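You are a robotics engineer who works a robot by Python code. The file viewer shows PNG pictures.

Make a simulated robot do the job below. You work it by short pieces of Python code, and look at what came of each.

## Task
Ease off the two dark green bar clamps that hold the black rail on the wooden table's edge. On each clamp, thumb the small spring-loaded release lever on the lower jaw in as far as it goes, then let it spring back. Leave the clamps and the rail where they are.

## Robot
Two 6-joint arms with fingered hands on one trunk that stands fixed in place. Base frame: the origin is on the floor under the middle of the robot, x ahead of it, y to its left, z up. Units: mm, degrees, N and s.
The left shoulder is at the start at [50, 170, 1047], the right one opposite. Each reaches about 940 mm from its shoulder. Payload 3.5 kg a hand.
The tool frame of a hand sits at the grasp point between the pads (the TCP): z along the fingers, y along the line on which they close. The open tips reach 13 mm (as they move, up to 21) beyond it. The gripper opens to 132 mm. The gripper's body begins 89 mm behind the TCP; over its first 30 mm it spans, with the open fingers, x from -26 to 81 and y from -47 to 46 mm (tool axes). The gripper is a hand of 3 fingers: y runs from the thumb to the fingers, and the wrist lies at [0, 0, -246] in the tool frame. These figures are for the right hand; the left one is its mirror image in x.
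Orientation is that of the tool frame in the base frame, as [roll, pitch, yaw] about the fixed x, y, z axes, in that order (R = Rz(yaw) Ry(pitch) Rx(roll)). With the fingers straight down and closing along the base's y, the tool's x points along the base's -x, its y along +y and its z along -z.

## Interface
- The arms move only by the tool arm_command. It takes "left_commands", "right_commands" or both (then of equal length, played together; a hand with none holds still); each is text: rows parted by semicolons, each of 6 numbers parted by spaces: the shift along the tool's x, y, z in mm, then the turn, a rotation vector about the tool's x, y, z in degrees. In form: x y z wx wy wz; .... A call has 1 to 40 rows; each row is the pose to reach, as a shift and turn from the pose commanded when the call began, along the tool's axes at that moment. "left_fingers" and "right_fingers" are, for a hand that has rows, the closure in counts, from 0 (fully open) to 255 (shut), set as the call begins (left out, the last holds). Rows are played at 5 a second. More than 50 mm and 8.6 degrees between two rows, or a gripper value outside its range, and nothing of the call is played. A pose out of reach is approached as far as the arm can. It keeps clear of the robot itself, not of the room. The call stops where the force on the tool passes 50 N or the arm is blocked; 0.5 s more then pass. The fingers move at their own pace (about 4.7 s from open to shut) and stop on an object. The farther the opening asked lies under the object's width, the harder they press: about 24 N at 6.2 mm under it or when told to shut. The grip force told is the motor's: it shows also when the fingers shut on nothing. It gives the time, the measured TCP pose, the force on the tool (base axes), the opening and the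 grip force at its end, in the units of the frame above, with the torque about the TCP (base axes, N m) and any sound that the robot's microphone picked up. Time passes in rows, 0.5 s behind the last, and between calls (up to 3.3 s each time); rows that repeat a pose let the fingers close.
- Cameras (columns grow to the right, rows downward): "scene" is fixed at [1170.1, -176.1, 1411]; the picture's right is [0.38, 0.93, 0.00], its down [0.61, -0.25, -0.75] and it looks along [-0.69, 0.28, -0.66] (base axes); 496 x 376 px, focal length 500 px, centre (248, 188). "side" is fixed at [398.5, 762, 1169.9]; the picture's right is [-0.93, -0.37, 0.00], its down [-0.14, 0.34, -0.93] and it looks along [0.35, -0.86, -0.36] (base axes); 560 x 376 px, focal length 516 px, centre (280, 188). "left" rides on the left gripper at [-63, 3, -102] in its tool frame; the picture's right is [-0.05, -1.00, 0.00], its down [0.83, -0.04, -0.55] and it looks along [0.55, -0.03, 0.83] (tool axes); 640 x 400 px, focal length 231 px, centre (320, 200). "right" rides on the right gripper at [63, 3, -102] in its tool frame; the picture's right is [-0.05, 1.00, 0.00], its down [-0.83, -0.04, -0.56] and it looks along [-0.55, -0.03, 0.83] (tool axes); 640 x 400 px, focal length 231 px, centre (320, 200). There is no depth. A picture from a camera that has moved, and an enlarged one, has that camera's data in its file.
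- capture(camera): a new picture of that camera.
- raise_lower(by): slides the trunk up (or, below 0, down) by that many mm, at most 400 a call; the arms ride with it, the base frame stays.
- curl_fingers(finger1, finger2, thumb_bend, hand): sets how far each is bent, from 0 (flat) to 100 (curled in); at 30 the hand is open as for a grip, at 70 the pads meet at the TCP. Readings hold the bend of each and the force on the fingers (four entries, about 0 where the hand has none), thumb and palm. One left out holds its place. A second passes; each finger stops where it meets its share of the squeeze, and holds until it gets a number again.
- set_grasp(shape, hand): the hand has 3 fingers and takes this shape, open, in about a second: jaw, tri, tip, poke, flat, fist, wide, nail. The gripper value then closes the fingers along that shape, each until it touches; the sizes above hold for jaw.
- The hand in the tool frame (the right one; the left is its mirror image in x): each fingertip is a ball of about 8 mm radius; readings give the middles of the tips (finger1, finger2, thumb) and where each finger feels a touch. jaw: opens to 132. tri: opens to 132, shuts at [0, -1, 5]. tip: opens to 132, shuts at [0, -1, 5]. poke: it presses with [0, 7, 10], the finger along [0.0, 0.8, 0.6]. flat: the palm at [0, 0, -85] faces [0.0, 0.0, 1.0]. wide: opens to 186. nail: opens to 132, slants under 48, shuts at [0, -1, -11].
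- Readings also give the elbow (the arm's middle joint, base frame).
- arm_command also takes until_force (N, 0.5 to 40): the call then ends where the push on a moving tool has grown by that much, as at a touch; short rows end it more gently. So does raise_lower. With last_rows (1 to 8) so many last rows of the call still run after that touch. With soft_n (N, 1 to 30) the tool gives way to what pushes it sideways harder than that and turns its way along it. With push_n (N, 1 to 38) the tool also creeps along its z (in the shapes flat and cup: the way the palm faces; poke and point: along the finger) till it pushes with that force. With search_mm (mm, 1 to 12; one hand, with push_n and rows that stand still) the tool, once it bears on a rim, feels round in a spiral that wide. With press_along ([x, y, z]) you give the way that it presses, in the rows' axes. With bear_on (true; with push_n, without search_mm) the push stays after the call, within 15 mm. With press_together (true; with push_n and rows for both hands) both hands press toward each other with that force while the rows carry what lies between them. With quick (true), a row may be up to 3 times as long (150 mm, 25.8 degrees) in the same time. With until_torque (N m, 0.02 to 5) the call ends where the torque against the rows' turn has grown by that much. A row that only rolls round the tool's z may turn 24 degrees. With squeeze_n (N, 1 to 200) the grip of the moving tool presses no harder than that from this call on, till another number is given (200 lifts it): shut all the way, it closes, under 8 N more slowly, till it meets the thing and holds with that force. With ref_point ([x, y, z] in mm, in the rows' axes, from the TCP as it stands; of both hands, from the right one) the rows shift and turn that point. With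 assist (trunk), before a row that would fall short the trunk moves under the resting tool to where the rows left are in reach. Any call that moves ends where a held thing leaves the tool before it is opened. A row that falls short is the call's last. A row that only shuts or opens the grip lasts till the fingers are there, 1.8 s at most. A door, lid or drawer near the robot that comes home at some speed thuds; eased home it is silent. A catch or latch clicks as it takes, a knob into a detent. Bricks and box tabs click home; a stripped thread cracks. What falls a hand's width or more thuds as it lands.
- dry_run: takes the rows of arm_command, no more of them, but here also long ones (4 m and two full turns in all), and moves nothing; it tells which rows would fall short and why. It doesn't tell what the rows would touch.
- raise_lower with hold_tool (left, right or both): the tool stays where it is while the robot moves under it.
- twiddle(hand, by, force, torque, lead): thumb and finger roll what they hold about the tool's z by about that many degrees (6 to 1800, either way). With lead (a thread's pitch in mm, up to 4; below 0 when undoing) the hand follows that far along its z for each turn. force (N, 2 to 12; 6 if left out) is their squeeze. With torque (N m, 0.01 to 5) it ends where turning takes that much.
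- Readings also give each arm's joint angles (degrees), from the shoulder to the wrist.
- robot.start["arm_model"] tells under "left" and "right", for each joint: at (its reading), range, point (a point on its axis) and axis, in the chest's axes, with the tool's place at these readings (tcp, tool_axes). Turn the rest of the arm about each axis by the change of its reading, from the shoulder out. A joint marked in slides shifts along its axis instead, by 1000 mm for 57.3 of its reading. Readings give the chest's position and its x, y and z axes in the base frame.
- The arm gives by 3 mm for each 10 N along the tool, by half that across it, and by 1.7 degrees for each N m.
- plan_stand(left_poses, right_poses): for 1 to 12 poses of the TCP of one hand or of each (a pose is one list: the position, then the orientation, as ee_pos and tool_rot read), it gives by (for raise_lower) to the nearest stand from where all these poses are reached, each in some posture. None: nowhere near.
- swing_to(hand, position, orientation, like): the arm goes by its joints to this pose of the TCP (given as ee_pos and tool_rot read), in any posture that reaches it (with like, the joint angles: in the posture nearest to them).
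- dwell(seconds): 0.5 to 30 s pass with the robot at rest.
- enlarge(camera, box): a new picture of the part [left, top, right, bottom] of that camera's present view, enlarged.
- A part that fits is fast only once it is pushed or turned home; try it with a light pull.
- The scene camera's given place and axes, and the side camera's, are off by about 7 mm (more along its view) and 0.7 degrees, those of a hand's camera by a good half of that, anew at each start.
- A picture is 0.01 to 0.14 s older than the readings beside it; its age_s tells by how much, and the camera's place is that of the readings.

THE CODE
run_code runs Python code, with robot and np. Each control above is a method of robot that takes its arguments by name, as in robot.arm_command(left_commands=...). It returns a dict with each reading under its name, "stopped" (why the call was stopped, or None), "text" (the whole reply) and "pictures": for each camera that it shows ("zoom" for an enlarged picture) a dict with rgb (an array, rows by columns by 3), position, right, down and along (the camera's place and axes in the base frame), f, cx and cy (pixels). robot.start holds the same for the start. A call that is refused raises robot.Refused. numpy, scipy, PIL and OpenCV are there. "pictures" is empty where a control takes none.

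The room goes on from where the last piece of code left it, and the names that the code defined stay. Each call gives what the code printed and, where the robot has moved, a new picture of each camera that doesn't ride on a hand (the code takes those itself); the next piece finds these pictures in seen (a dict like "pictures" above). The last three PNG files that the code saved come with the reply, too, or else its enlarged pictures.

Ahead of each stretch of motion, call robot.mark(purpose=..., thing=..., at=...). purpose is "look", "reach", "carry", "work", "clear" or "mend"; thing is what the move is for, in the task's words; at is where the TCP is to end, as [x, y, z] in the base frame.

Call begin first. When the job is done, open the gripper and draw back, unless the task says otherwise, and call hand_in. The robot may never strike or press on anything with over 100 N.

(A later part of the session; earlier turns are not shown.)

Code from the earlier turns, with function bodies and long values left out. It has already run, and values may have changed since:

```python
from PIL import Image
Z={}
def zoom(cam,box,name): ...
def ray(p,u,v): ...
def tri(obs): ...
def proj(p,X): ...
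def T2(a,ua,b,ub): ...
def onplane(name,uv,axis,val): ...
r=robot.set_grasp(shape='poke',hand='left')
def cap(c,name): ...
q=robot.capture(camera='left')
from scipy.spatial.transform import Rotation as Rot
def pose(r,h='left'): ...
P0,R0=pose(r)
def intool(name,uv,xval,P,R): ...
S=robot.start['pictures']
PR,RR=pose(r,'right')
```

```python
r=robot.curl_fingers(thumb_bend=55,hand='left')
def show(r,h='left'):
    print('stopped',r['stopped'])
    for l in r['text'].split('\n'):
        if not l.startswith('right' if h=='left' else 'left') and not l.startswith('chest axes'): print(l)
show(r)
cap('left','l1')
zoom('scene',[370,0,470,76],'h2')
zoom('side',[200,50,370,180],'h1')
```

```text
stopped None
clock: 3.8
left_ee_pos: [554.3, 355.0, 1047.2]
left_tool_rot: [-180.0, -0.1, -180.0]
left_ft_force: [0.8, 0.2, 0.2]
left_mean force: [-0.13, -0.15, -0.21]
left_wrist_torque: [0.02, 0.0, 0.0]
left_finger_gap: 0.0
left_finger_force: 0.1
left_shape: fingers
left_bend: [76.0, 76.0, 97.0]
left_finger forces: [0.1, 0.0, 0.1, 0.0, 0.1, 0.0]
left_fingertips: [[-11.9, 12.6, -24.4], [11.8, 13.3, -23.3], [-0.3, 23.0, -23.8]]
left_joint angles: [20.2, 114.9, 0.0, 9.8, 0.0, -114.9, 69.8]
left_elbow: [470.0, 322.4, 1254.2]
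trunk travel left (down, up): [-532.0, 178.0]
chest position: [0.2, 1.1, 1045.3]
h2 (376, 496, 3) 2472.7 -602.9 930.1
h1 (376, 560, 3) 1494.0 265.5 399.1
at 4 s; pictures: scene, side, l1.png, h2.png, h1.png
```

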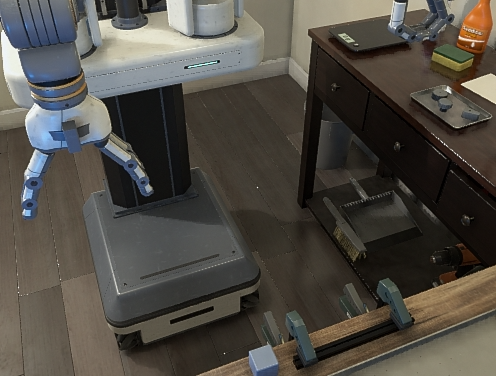

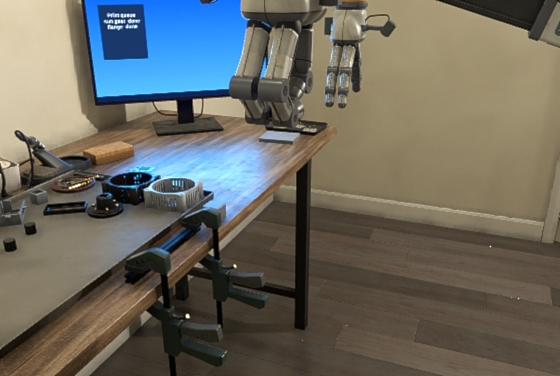

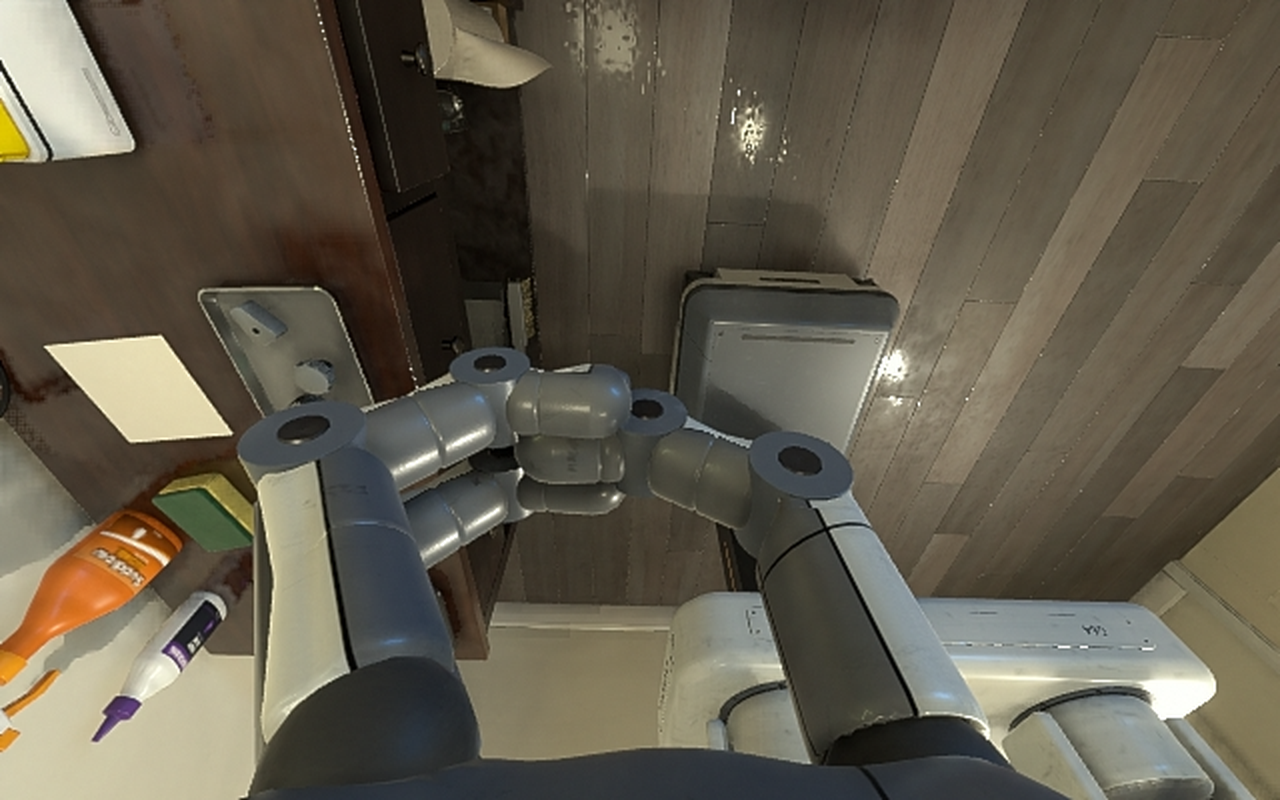

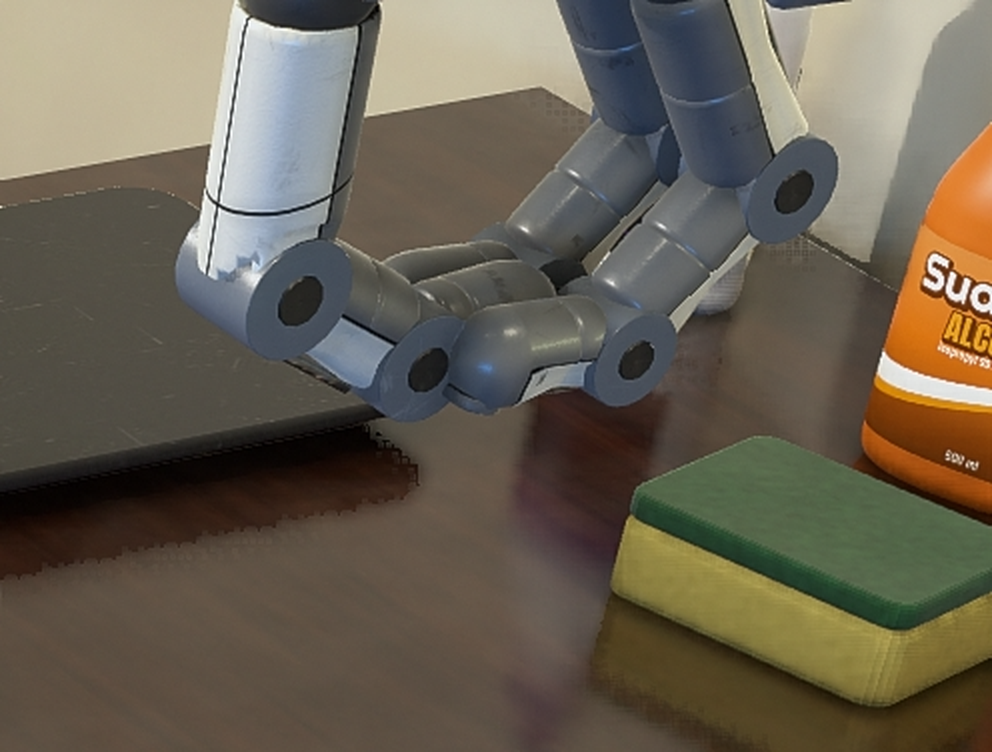

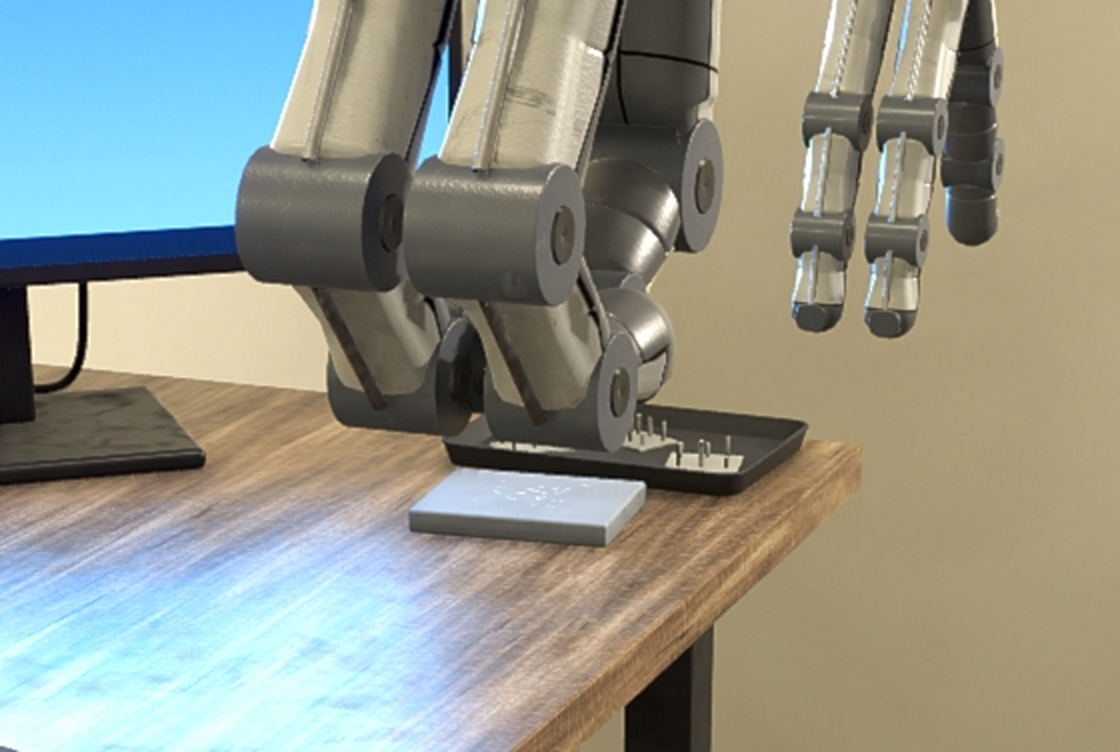

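```python
robot.mark(purpose='mend',thing='left thumb caught between its fingers',at=[554,356,1046])
r=robot.curl_fingers(finger1=30,finger2=30,thumb_bend=48,hand='left')
show(r)
cap('left','l1')
```

```text
stopped None
clock: 5.0
left_ee_pos: [554.5, 354.8, 1047.0]
left_tool_rot: [-180.0, -0.1, -180.0]
left_ft_force: [0.3, 0.3, 0.2]
left_mean force: [-0.26, 0.16, -0.08]
left_wrist_torque: [0.02, 0.0, 0.0]
left_finger_gap: 0.0
left_finger_force: 0.1
left_shape: fingers
left_bend: [74.0, 74.0, 88.0]
left_finger forces: [0.1, 0.0, 0.1, 0.0, 0.2, 0.0]
left_fingertips: [[-12.3, 11.0, -16.0], [13.1, 10.5, -16.2], [-0.5, 15.7, -13.7]]
left_joint angles: [20.2, 114.8, 0.0, 9.8, 0.0, -114.9, 69.8]
left_elbow: [466.0, 324.1, 1253.3]
trunk travel left (down, up): [-532.0, 178.0]
chest position: [0.2, 1.1, 1045.3]
at 5 s; pictures: scene, side, l1.png
```

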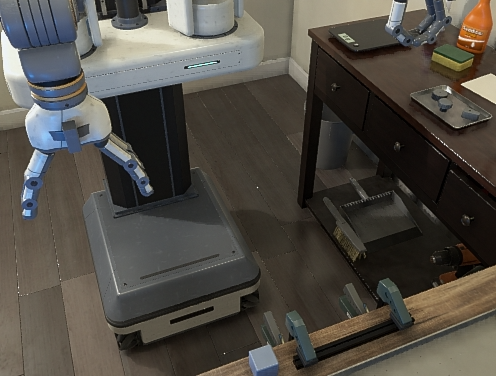

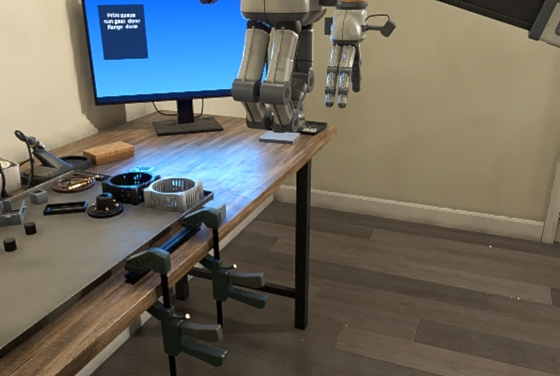

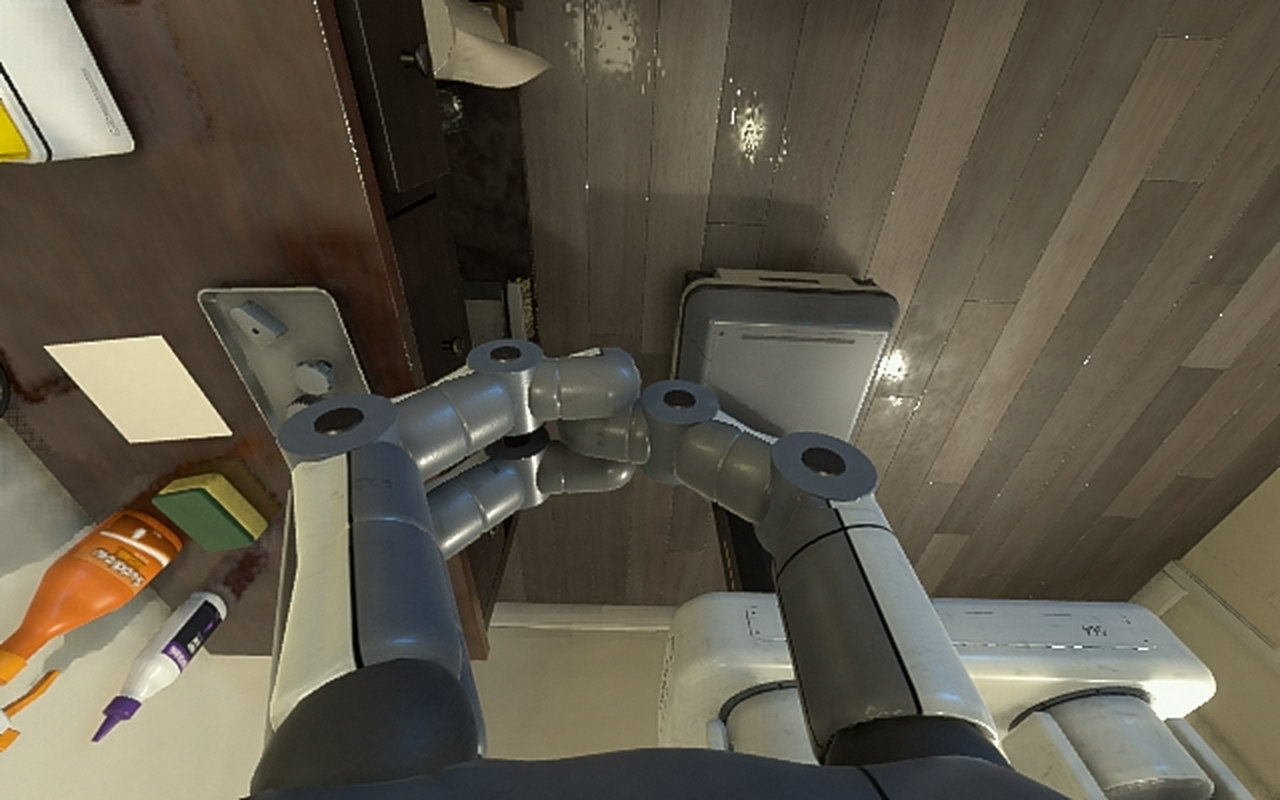

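```python
th=np.radians(45);ro=np.radians(25)
zt=np.array([np.cos(th),0,-np.sin(th)]);x0=np.array([-np.sin(th),0,-np.cos(th)]);y0=np.array([0,1.,0])
yt=np.cos(ro)*y0+np.sin(ro)*x0; xt=np.cross(yt,zt)
RT=np.column_stack([xt,yt,zt]); print(RT.round(2),Rot.from_matrix(RT).as_euler('xyz',degrees=True))
CP,CR=pose(robot.start)   # commanded pose
def rows(poses):
    out=[]
    for P,R in poses:
        d=CR.T@(np.array(P)-CP); w=Rot.from_matrix(CR.T@R).as_rotvec(degrees=True)
        out.append(' '.join('%.2f'%v for v in [*d,*w]))
    return '; '.join(out)
def mj(n):
    t=np.arange(1,n+1)/n; return 3*t**2-2*t**3
def path(P1,R1,n,via=None):
    w=Rot.from_matrix(CR.T@R1).as_rotvec()
    pts=[CP]+([np.array(v,float) for v in via] if via else [])+[np.array(P1,float)]
    def bez(s):
        q=list(pts)
        while len(q)>1: q=[(1-s)*a+s*b for a,b in zip(q,q[1:])]
        return q[0]
    return [(bez(s),CR@Rot.from_rotvec(w*s).as_matrix()) for s in mj(n)]
thumb=np.array([0,-45,5.])
Ppre=np.array([778,201,738.])-RT@thumb
print(Ppre)
pp=path(Ppre,RT,20,via=[Ppre+[-50,0,110]])
print(robot.dry_run(left_commands=rows(pp))['text'])
print(robot.dry_run(left_commands=rows(pp+[(Ppre+[5,0,-45],RT),(Ppre+[-20,-80,50],RT),(Ppre+[5,-160,-45],RT)]))['text'])
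for uv in [(315,0),(400,300),(487,660)]: print('dresser edge',onplane('left0',uv,2,758))
for uv in [(410,429),(880,407),(1270,392)]: print('table edge',onplane('right0',uv,2,753))
```

```text
[[-0.64 -0.3   0.71]
 [-0.42  0.91  0.  ]
 [-0.64 -0.3  -0.71]] [-157.09019287   39.85570743 -146.59680127]
[761.01683535 241.78385042 728.08790316]
every row is in reach
left fingertips at the last pose, as now bent (base frame): [[754.0, 256.0, 745.0], [739.0, 246.0, 730.0], [747.0, 255.0, 735.0]]
every row is in reach
left fingertips at the last pose, as now bent (base frame): [[759.0, 96.0, 700.0], [744.0, 86.0, 685.0], [752.0, 95.0, 690.0]]
dresser edge [655.3 568.4 758. ]
dresser edge [453.7 561.6 758. ]
dresser edge [-158.9  565.1  758. ]
table edge [ 817.6 -401.6  753. ]
table edge [815.2   7.6 753. ]
table edge [816.7 330.2 753. ]
at 5 s; pictures: scene, side
```

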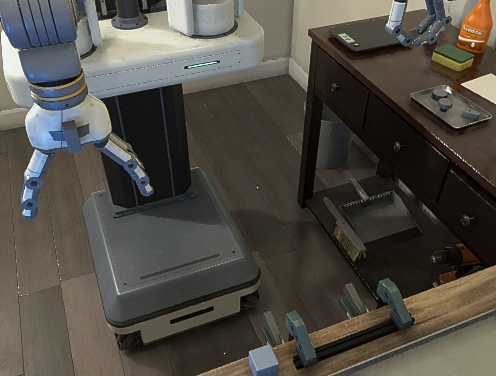

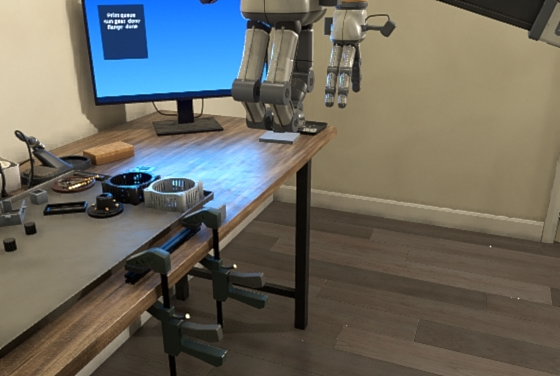

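```python
robot.mark(purpose='reach',thing='release lever of the left bar clamp',at=[float(v) for v in Ppre.round()])
r=robot.arm_command(left_commands=rows(pp))
show(r)
if r['stopped'] is None: CP,CR=Ppre.copy(),RT.copy()
P,R=pose(r); print('thumb',P+R@np.array(r['left_fingertips'][2]))
cap('left','l2')
zoom('side',[140,270,250,356],'s5')
zoom('scene',[320,255,415,327],'c5')
```

```text
stopped None
clock: 9.6
left_ee_pos: [761.2, 240.8, 728.4]
left_tool_rot: [-156.9, 39.6, -146.6]
left_ft_force: [0.7, -0.3, 0.0]
left_wrist_torque: [-0.04, 0.0, 0.0]
left_finger_gap: 84.5
left_finger_force: 0.2
left_shape: fingers
left_bend: [42.0, 42.0, 47.0]
left_finger forces: [0.0, 0.0, 0.1, 0.1, 0.1, 0.1]
left_fingertips: [[-12.5, 52.6, 5.8], [11.4, 53.0, 5.7], [0.4, -44.9, 4.1]]
left_joint angles: [7.6, 75.3, 0.0, 8.0, 10.7, -31.0, 100.4]
left_elbow: [491.1, 228.6, 930.4]
left joints allow a turn about the tool's z of: [270.0, -70.0]
trunk travel left (down, up): [-532.0, 178.0]
chest position: [0.3, 1.0, 1045.3]
thumb [777.19556666 199.95026254 738.81253075]
s5 (376, 560, 3) 2258.3 651.6 -358.5
c5 (376, 496, 3) 2609.5 -375.9 -349.8
at 10 s; pictures: scene, side, l2.png, s5.png, c5.png
```

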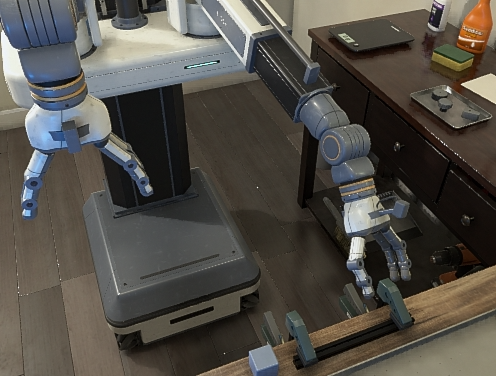

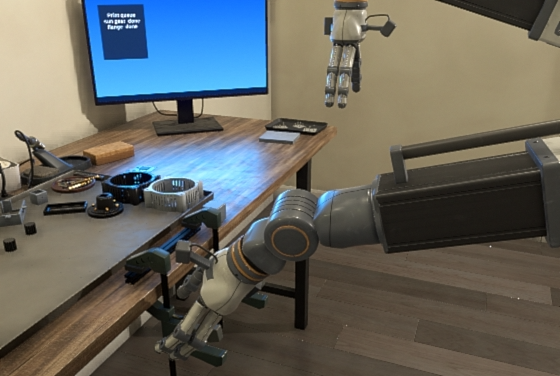

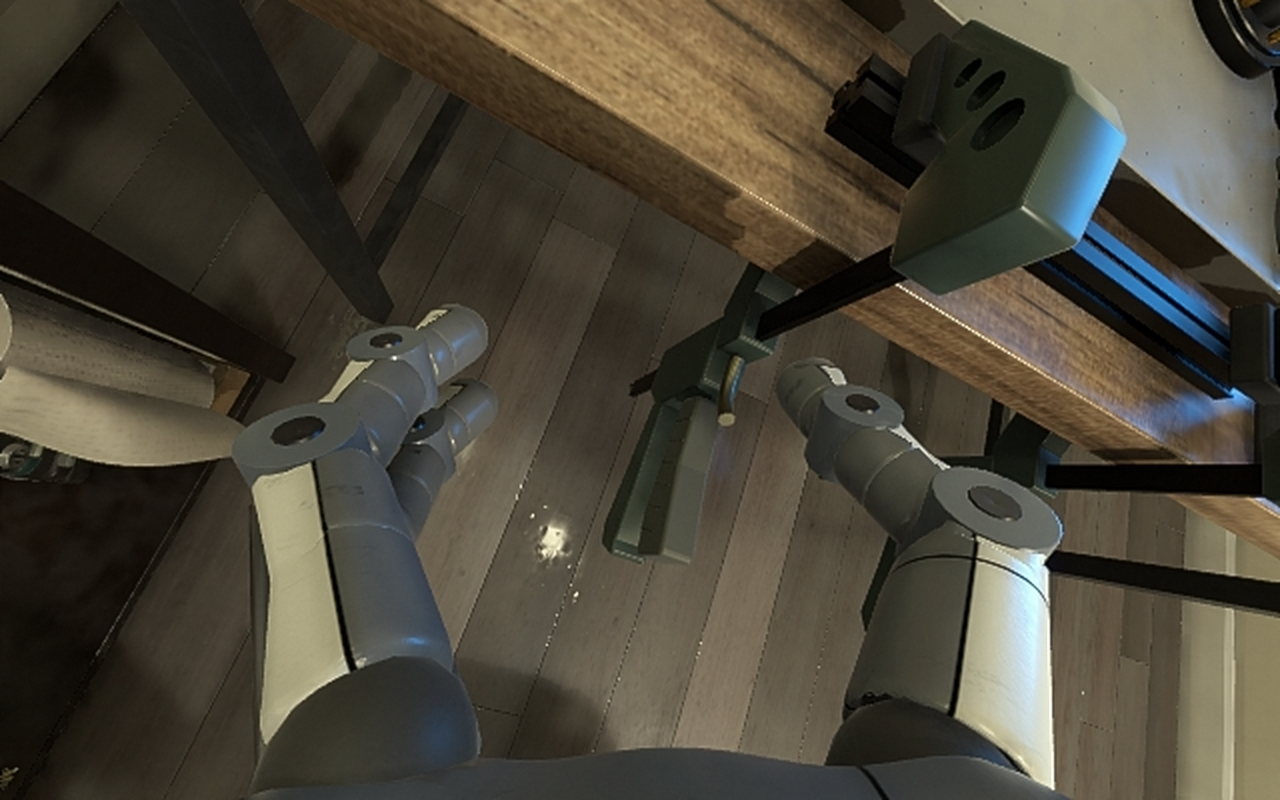

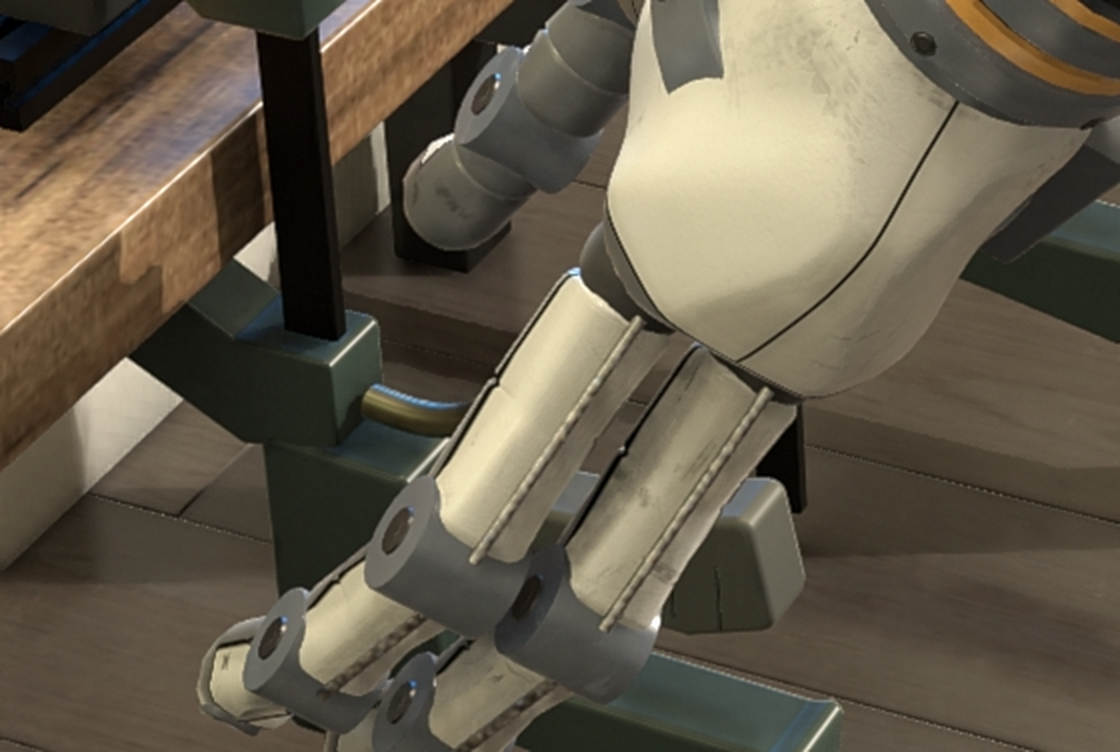

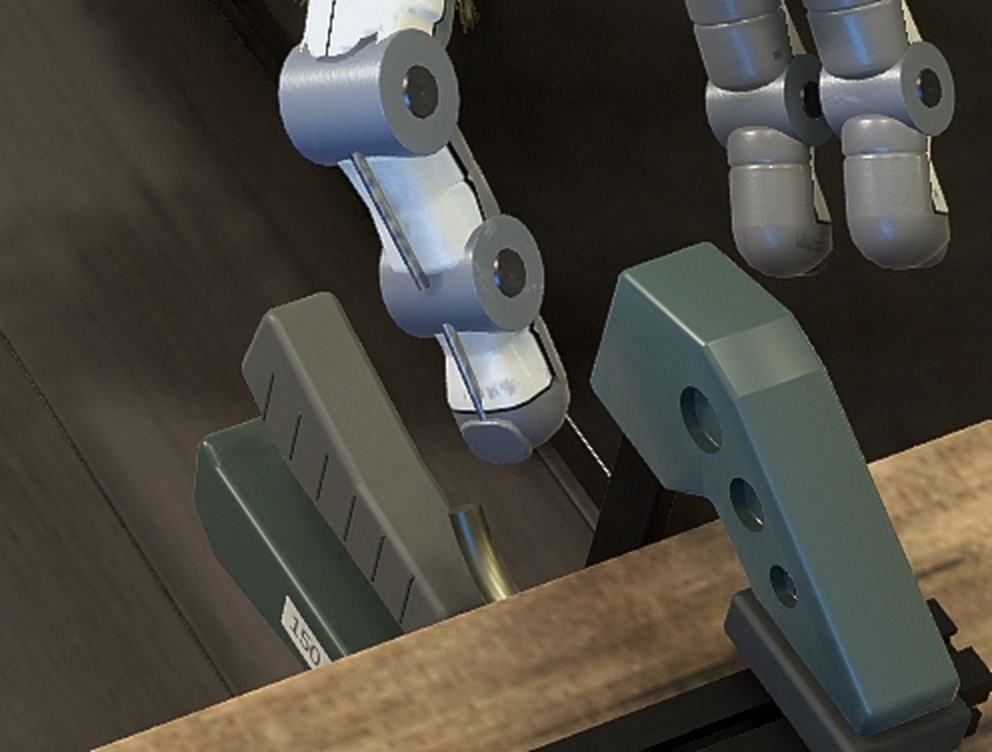

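```python
from PIL import ImageDraw
def tip(r): 
    P,R=pose(r); return P+R@np.array(r['left_fingertips'][2])
tp=tip(r)
print('thumb by cams',T2('s5',(455,198),'c5',(508,395)),'by readings',tp.round(1))
zoom('left',[320,150,460,240],'l3')
zoom('side',[150,280,243,342],'s5')
zoom('scene',[325,258,408,320],'c5')
def overlay(name,pts,off=(0,0,0)):
    p=Z[name]; im=Image.fromarray(p['rgb']); im=im.resize((im.width*2,im.height*2),Image.LANCZOS); d=ImageDraw.Draw(im)
    for X,rad in pts:
        X=np.array(X,float)+off
        u,v=2*proj(p,X); rr=2*p['f']*rad/((X-p['position'])@p['along'])
        d.ellipse([u-rr,v-rr,u+rr,v+rr],outline='red'); d.ellipse([u-1.5,v-1.5,u+1.5,v+1.5],fill='red')
        print(name,round(u),round(v),round(rr))
    im.save(name+'.png')
for n in ('l3','s5','c5'): overlay(n,[(tp,9),([776.6,198.7,700.5],3.5)])
```

```text
thumb by cams (array([782.7, 196.3, 739.7]), [0.9, 0.9]) by readings [777.2 200.  738.8]
l3 (400, 640, 3) 1028.0 8.9 222.2
s5 (376, 560, 3) 3110.3 782.8 -552.6
c5 (376, 496, 3) 2986.7 -460.1 -415.6
l3 760 370 147
l3 444 460 44
s5 427 183 72
s5 457 437 28
c5 527 390 65
c5 474 555 25
at 10 s; pictures: l3.png, s5.png, c5.png
```

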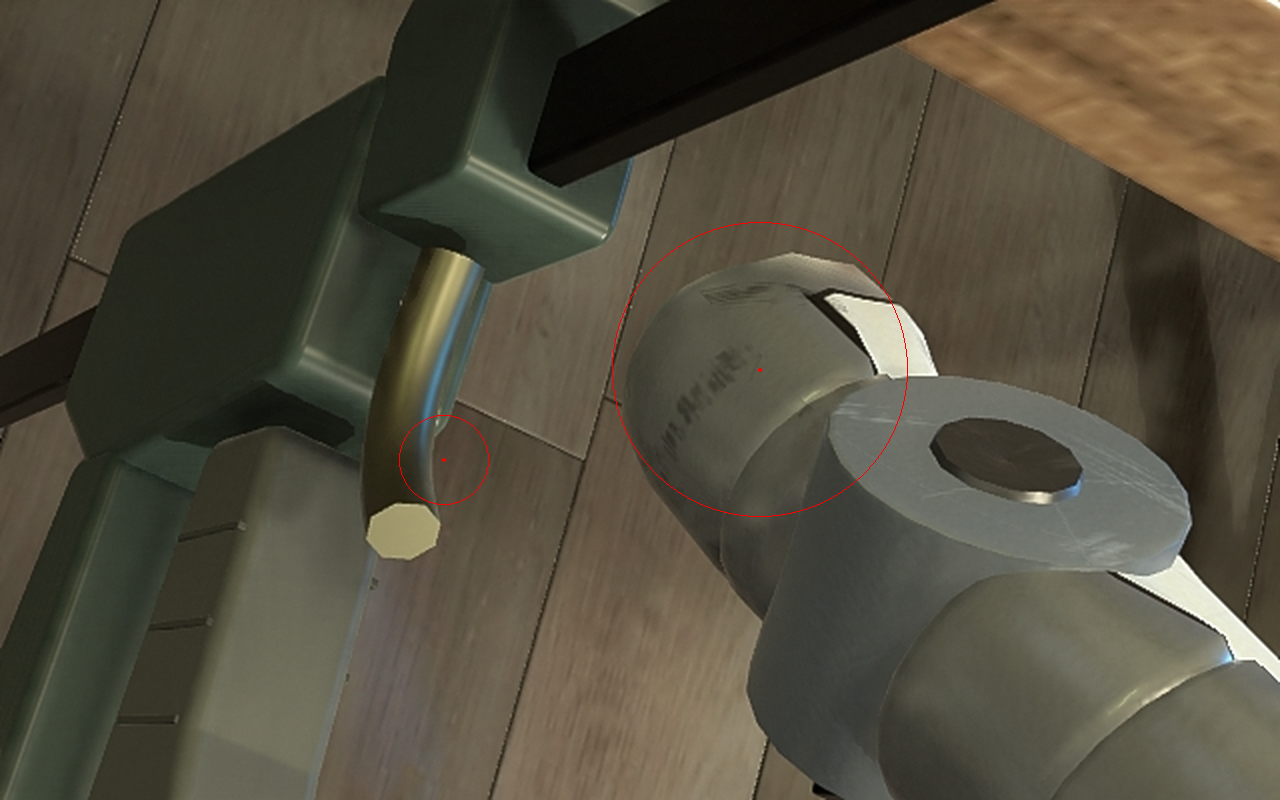

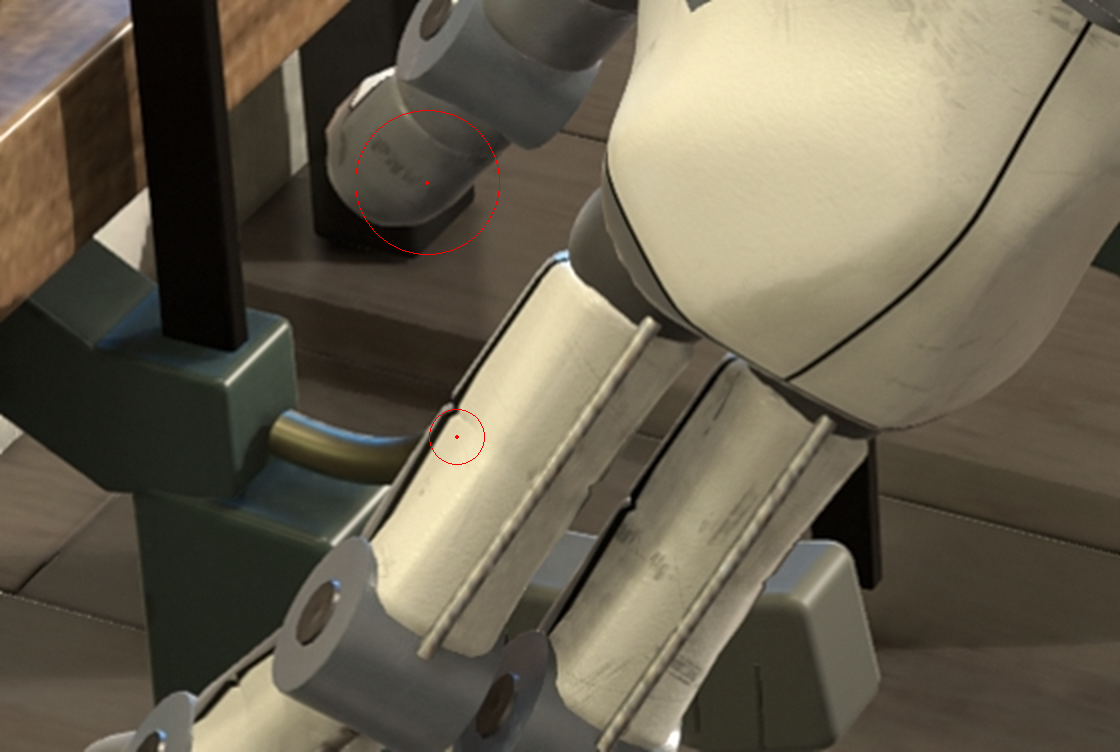

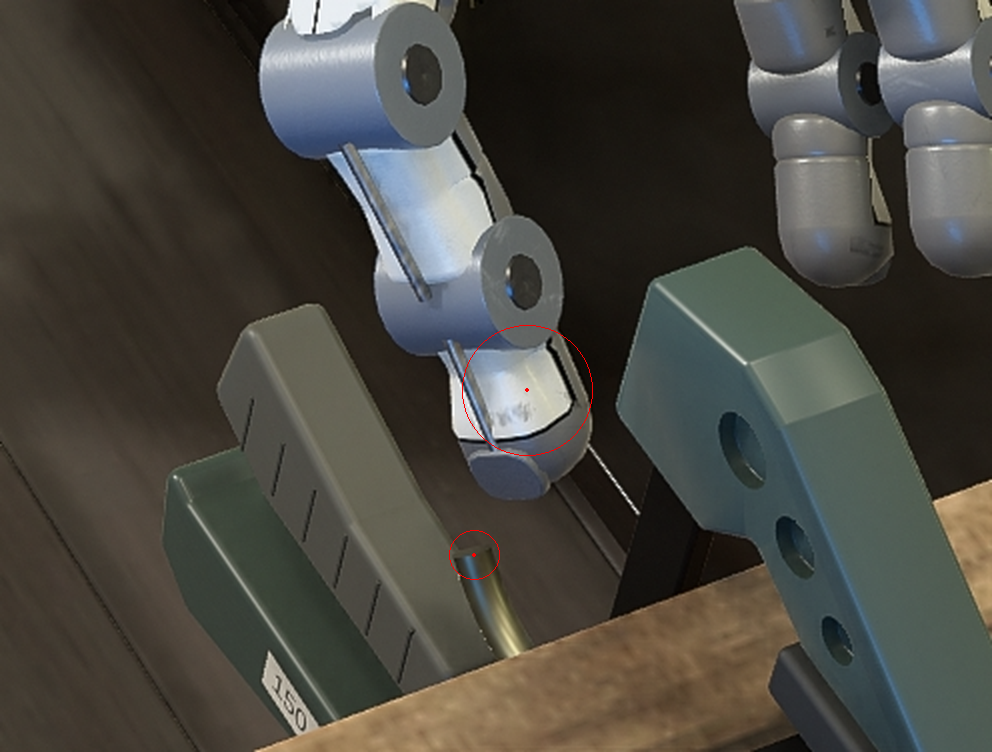

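```python
def obs(n,u,v,du,dv): return (Z[n],(u+du)/2,(v+dv)/2)
o1=obs('l3',403,531,-8,-28);o2=obs('s5',457,437,33,21);o3=obs('c5',474,555,4,-28)
print(tri([o1,o2,o3]),tri([o1,o2]),tri([o1,o3]),tri([o2,o3]))
print(tri([o1,(Z['r1'],425,171)]))
for n,uv in dict(tip=(403,531),b=(398,440),c=(415,350),root=(455,265)).items(): print(n,onplane('l3',(uv[0]-8,uv[1]-28),1,202.3))
```

```text
(array([771.6, 201.3, 700.1]), [0.2, 1.3, 1.1]) (array([771.1, 201.2, 700.4]), [0.8, 0.8]) (array([772.2, 201.7, 700. ]), [0.4, 0.4]) (array([771.5, 201.3, 700.1]), [1.2, 1.2])
(array([772.6, 203.5, 705.6]), [2.4, 2.4])
tip [771.3 202.3 701.8]
b [779.9 202.3 696.1]
c [788.4 202.3 694. ]
root [795.7 202.3 696.4]
at 10 s; pictures: none, as the robot has not moved
```

```python
off=CP-tp   # commanded TCP minus measured thumb centre
def tcp(t): return np.array(t,float)+off
xs,ys=778.0,201.6
zs=[736,731,726,721,717,714]+list(np.arange(712,695.9,-1.5))
pl=[(tcp([xs,ys,z]),RT) for z in zs]
robot.mark(purpose='work',thing='release lever of the left bar clamp',at=[float(v) for v in pl[-1][0].round()])
r=robot.arm_command(left_commands=rows(pl),until_force=7)
show(r); print('thumb',tip(r).round(1))
zoom('left',[320,150,460,240],'l4')
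zoom('side',[145,290,238,366],'s6')
zoom('scene',[325,270,410,330],'c6')
```

```text
stopped None
clock: 13.3
left_ee_pos: [762.0, 243.3, 688.3]
left_tool_rot: [-156.7, 39.8, -146.4]
left_ft_force: [2.0, -0.9, 2.5]
left_wrist_torque: [-0.14, -0.05, 0.09]
left_finger_gap: 100.6
left_finger_force: 2.1
left_shape: fingers
left_bend: [30.0, 30.0, 46.0]
left_finger forces: [0.0, 0.0, 0.0, 0.1, 3.4, 0.1]
left_fingertips: [[-12.8, 74.3, 5.0], [12.3, 74.1, 5.3], [-0.4, -41.4, 2.6]]
left_touch: [-, -, [4.7, -42.3, 11.6]]
left_joint angles: [7.8, 71.4, 0.0, 8.7, 12.7, -27.1, 98.3]
left_elbow: [491.8, 230.0, 895.6]
left joints allow a turn about the tool's z of: [270.0, -70.0]
trunk travel left (down, up): [-532.0, 178.0]
chest position: [0.1, 0.9, 1045.3]
thumb [776.4 206.  699.3]
l4 (400, 640, 3) 1028.0 8.9 222.2
s6 (376, 560, 3) 2555.4 717.8 -504.6
c6 (376, 496, 3) 2916.5 -449.3 -465.6
at 13 s; pictures: scene, side, l4.png, s6.png, c6.png
```

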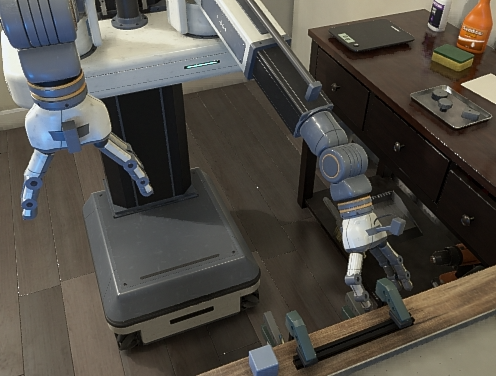

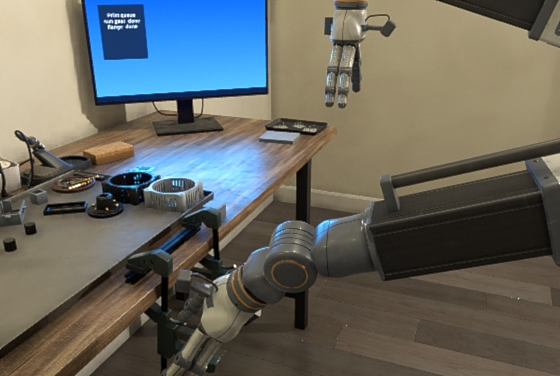

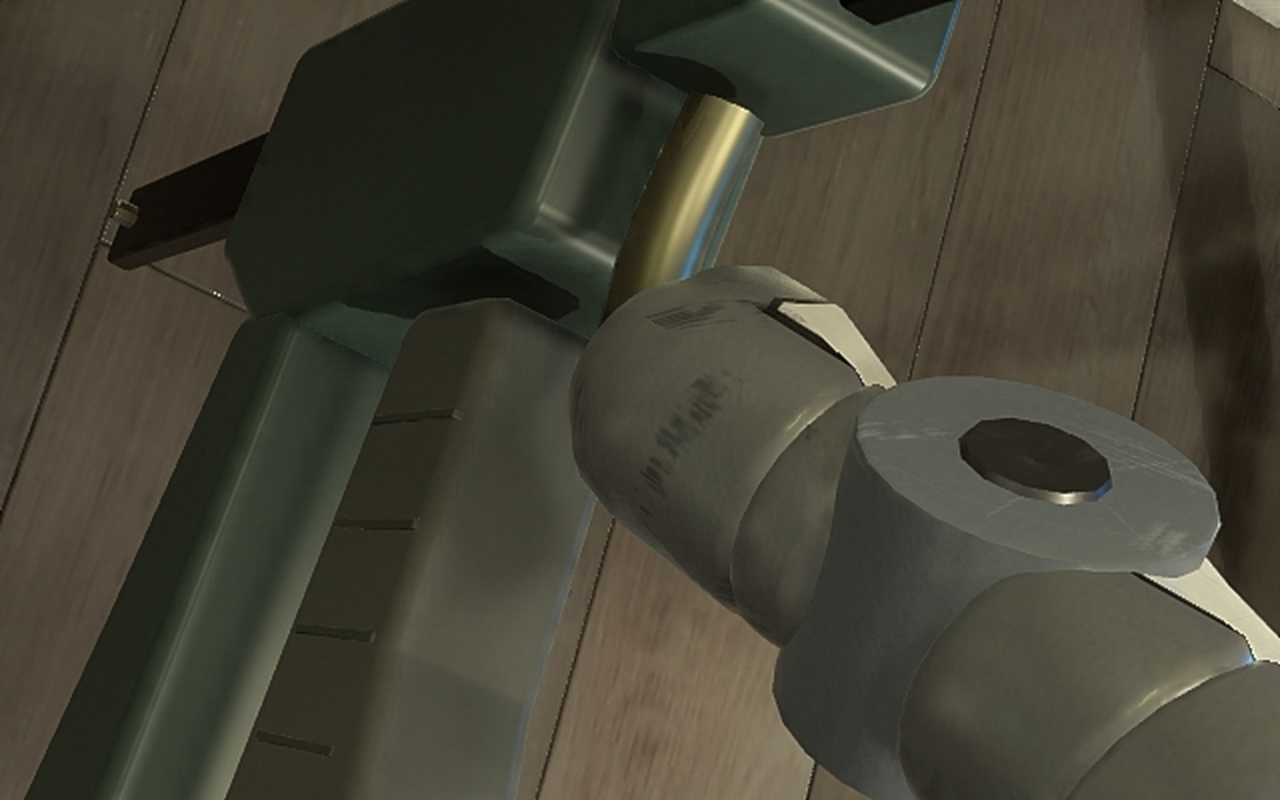

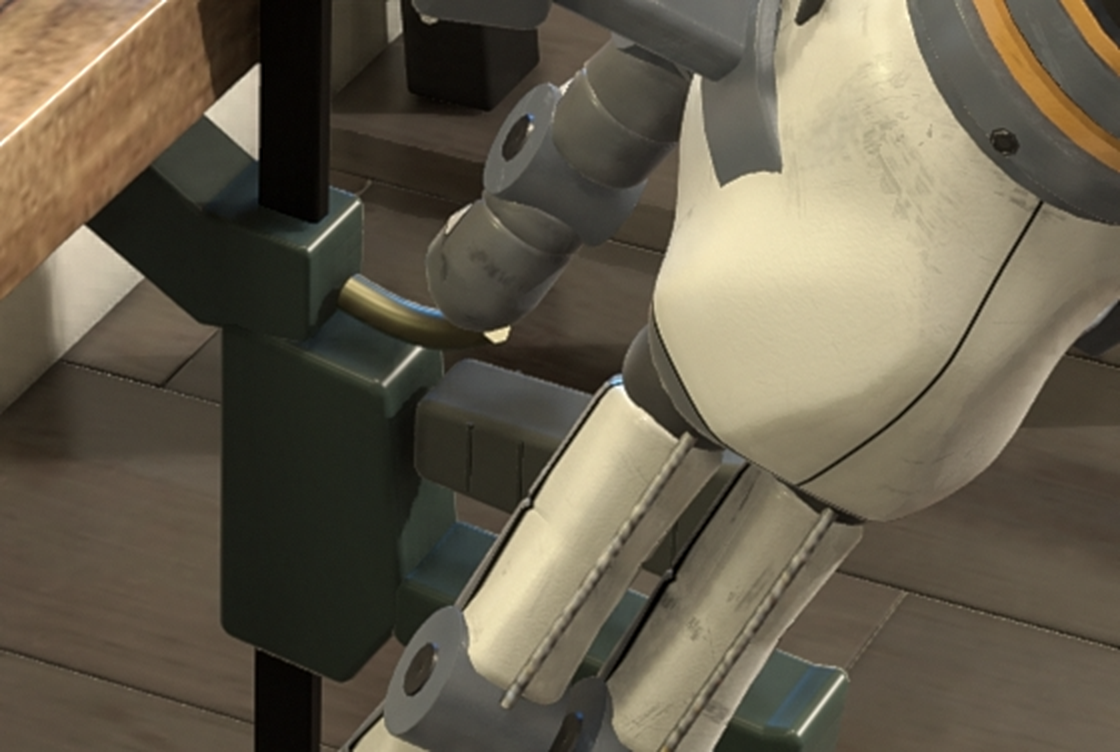

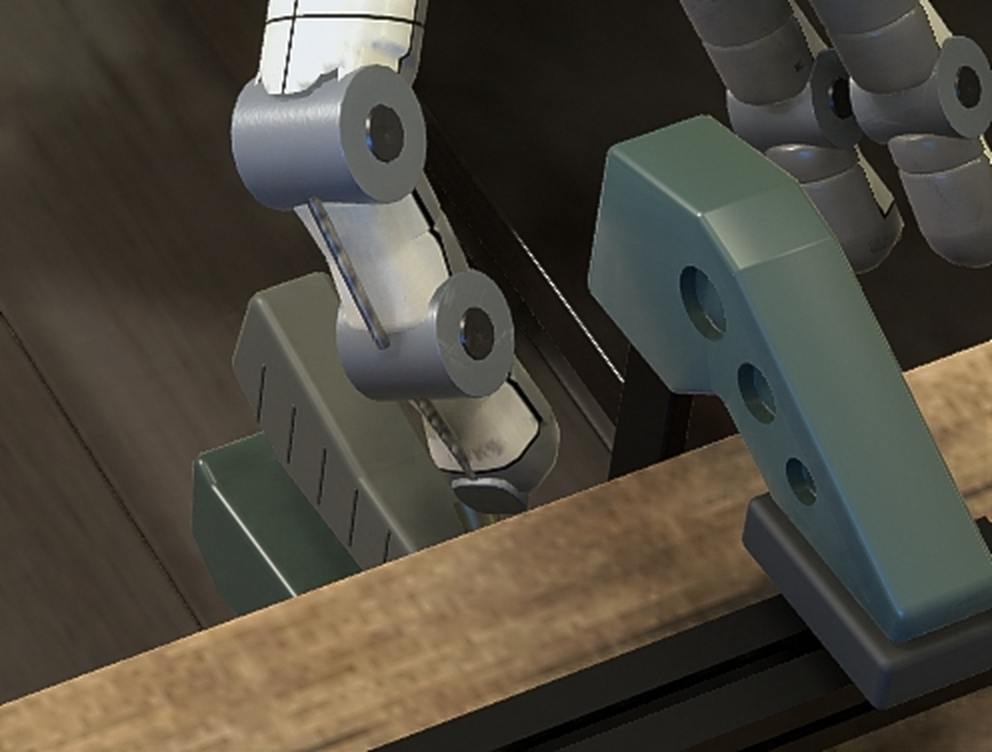

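```python
CP=pl[-1][0].copy()
zoom('side',[115,235,208,305],'s7')
zoom('scene',[240,260,430,376],'c7')
cap('left','l5')
```

```text
s7 (376, 560, 3) 2774.5 916.5 -252.5
c7 (376, 496, 3) 1304.7 20.9 -114.8
at 13 s; pictures: s7.png, c7.png, l5.png
```

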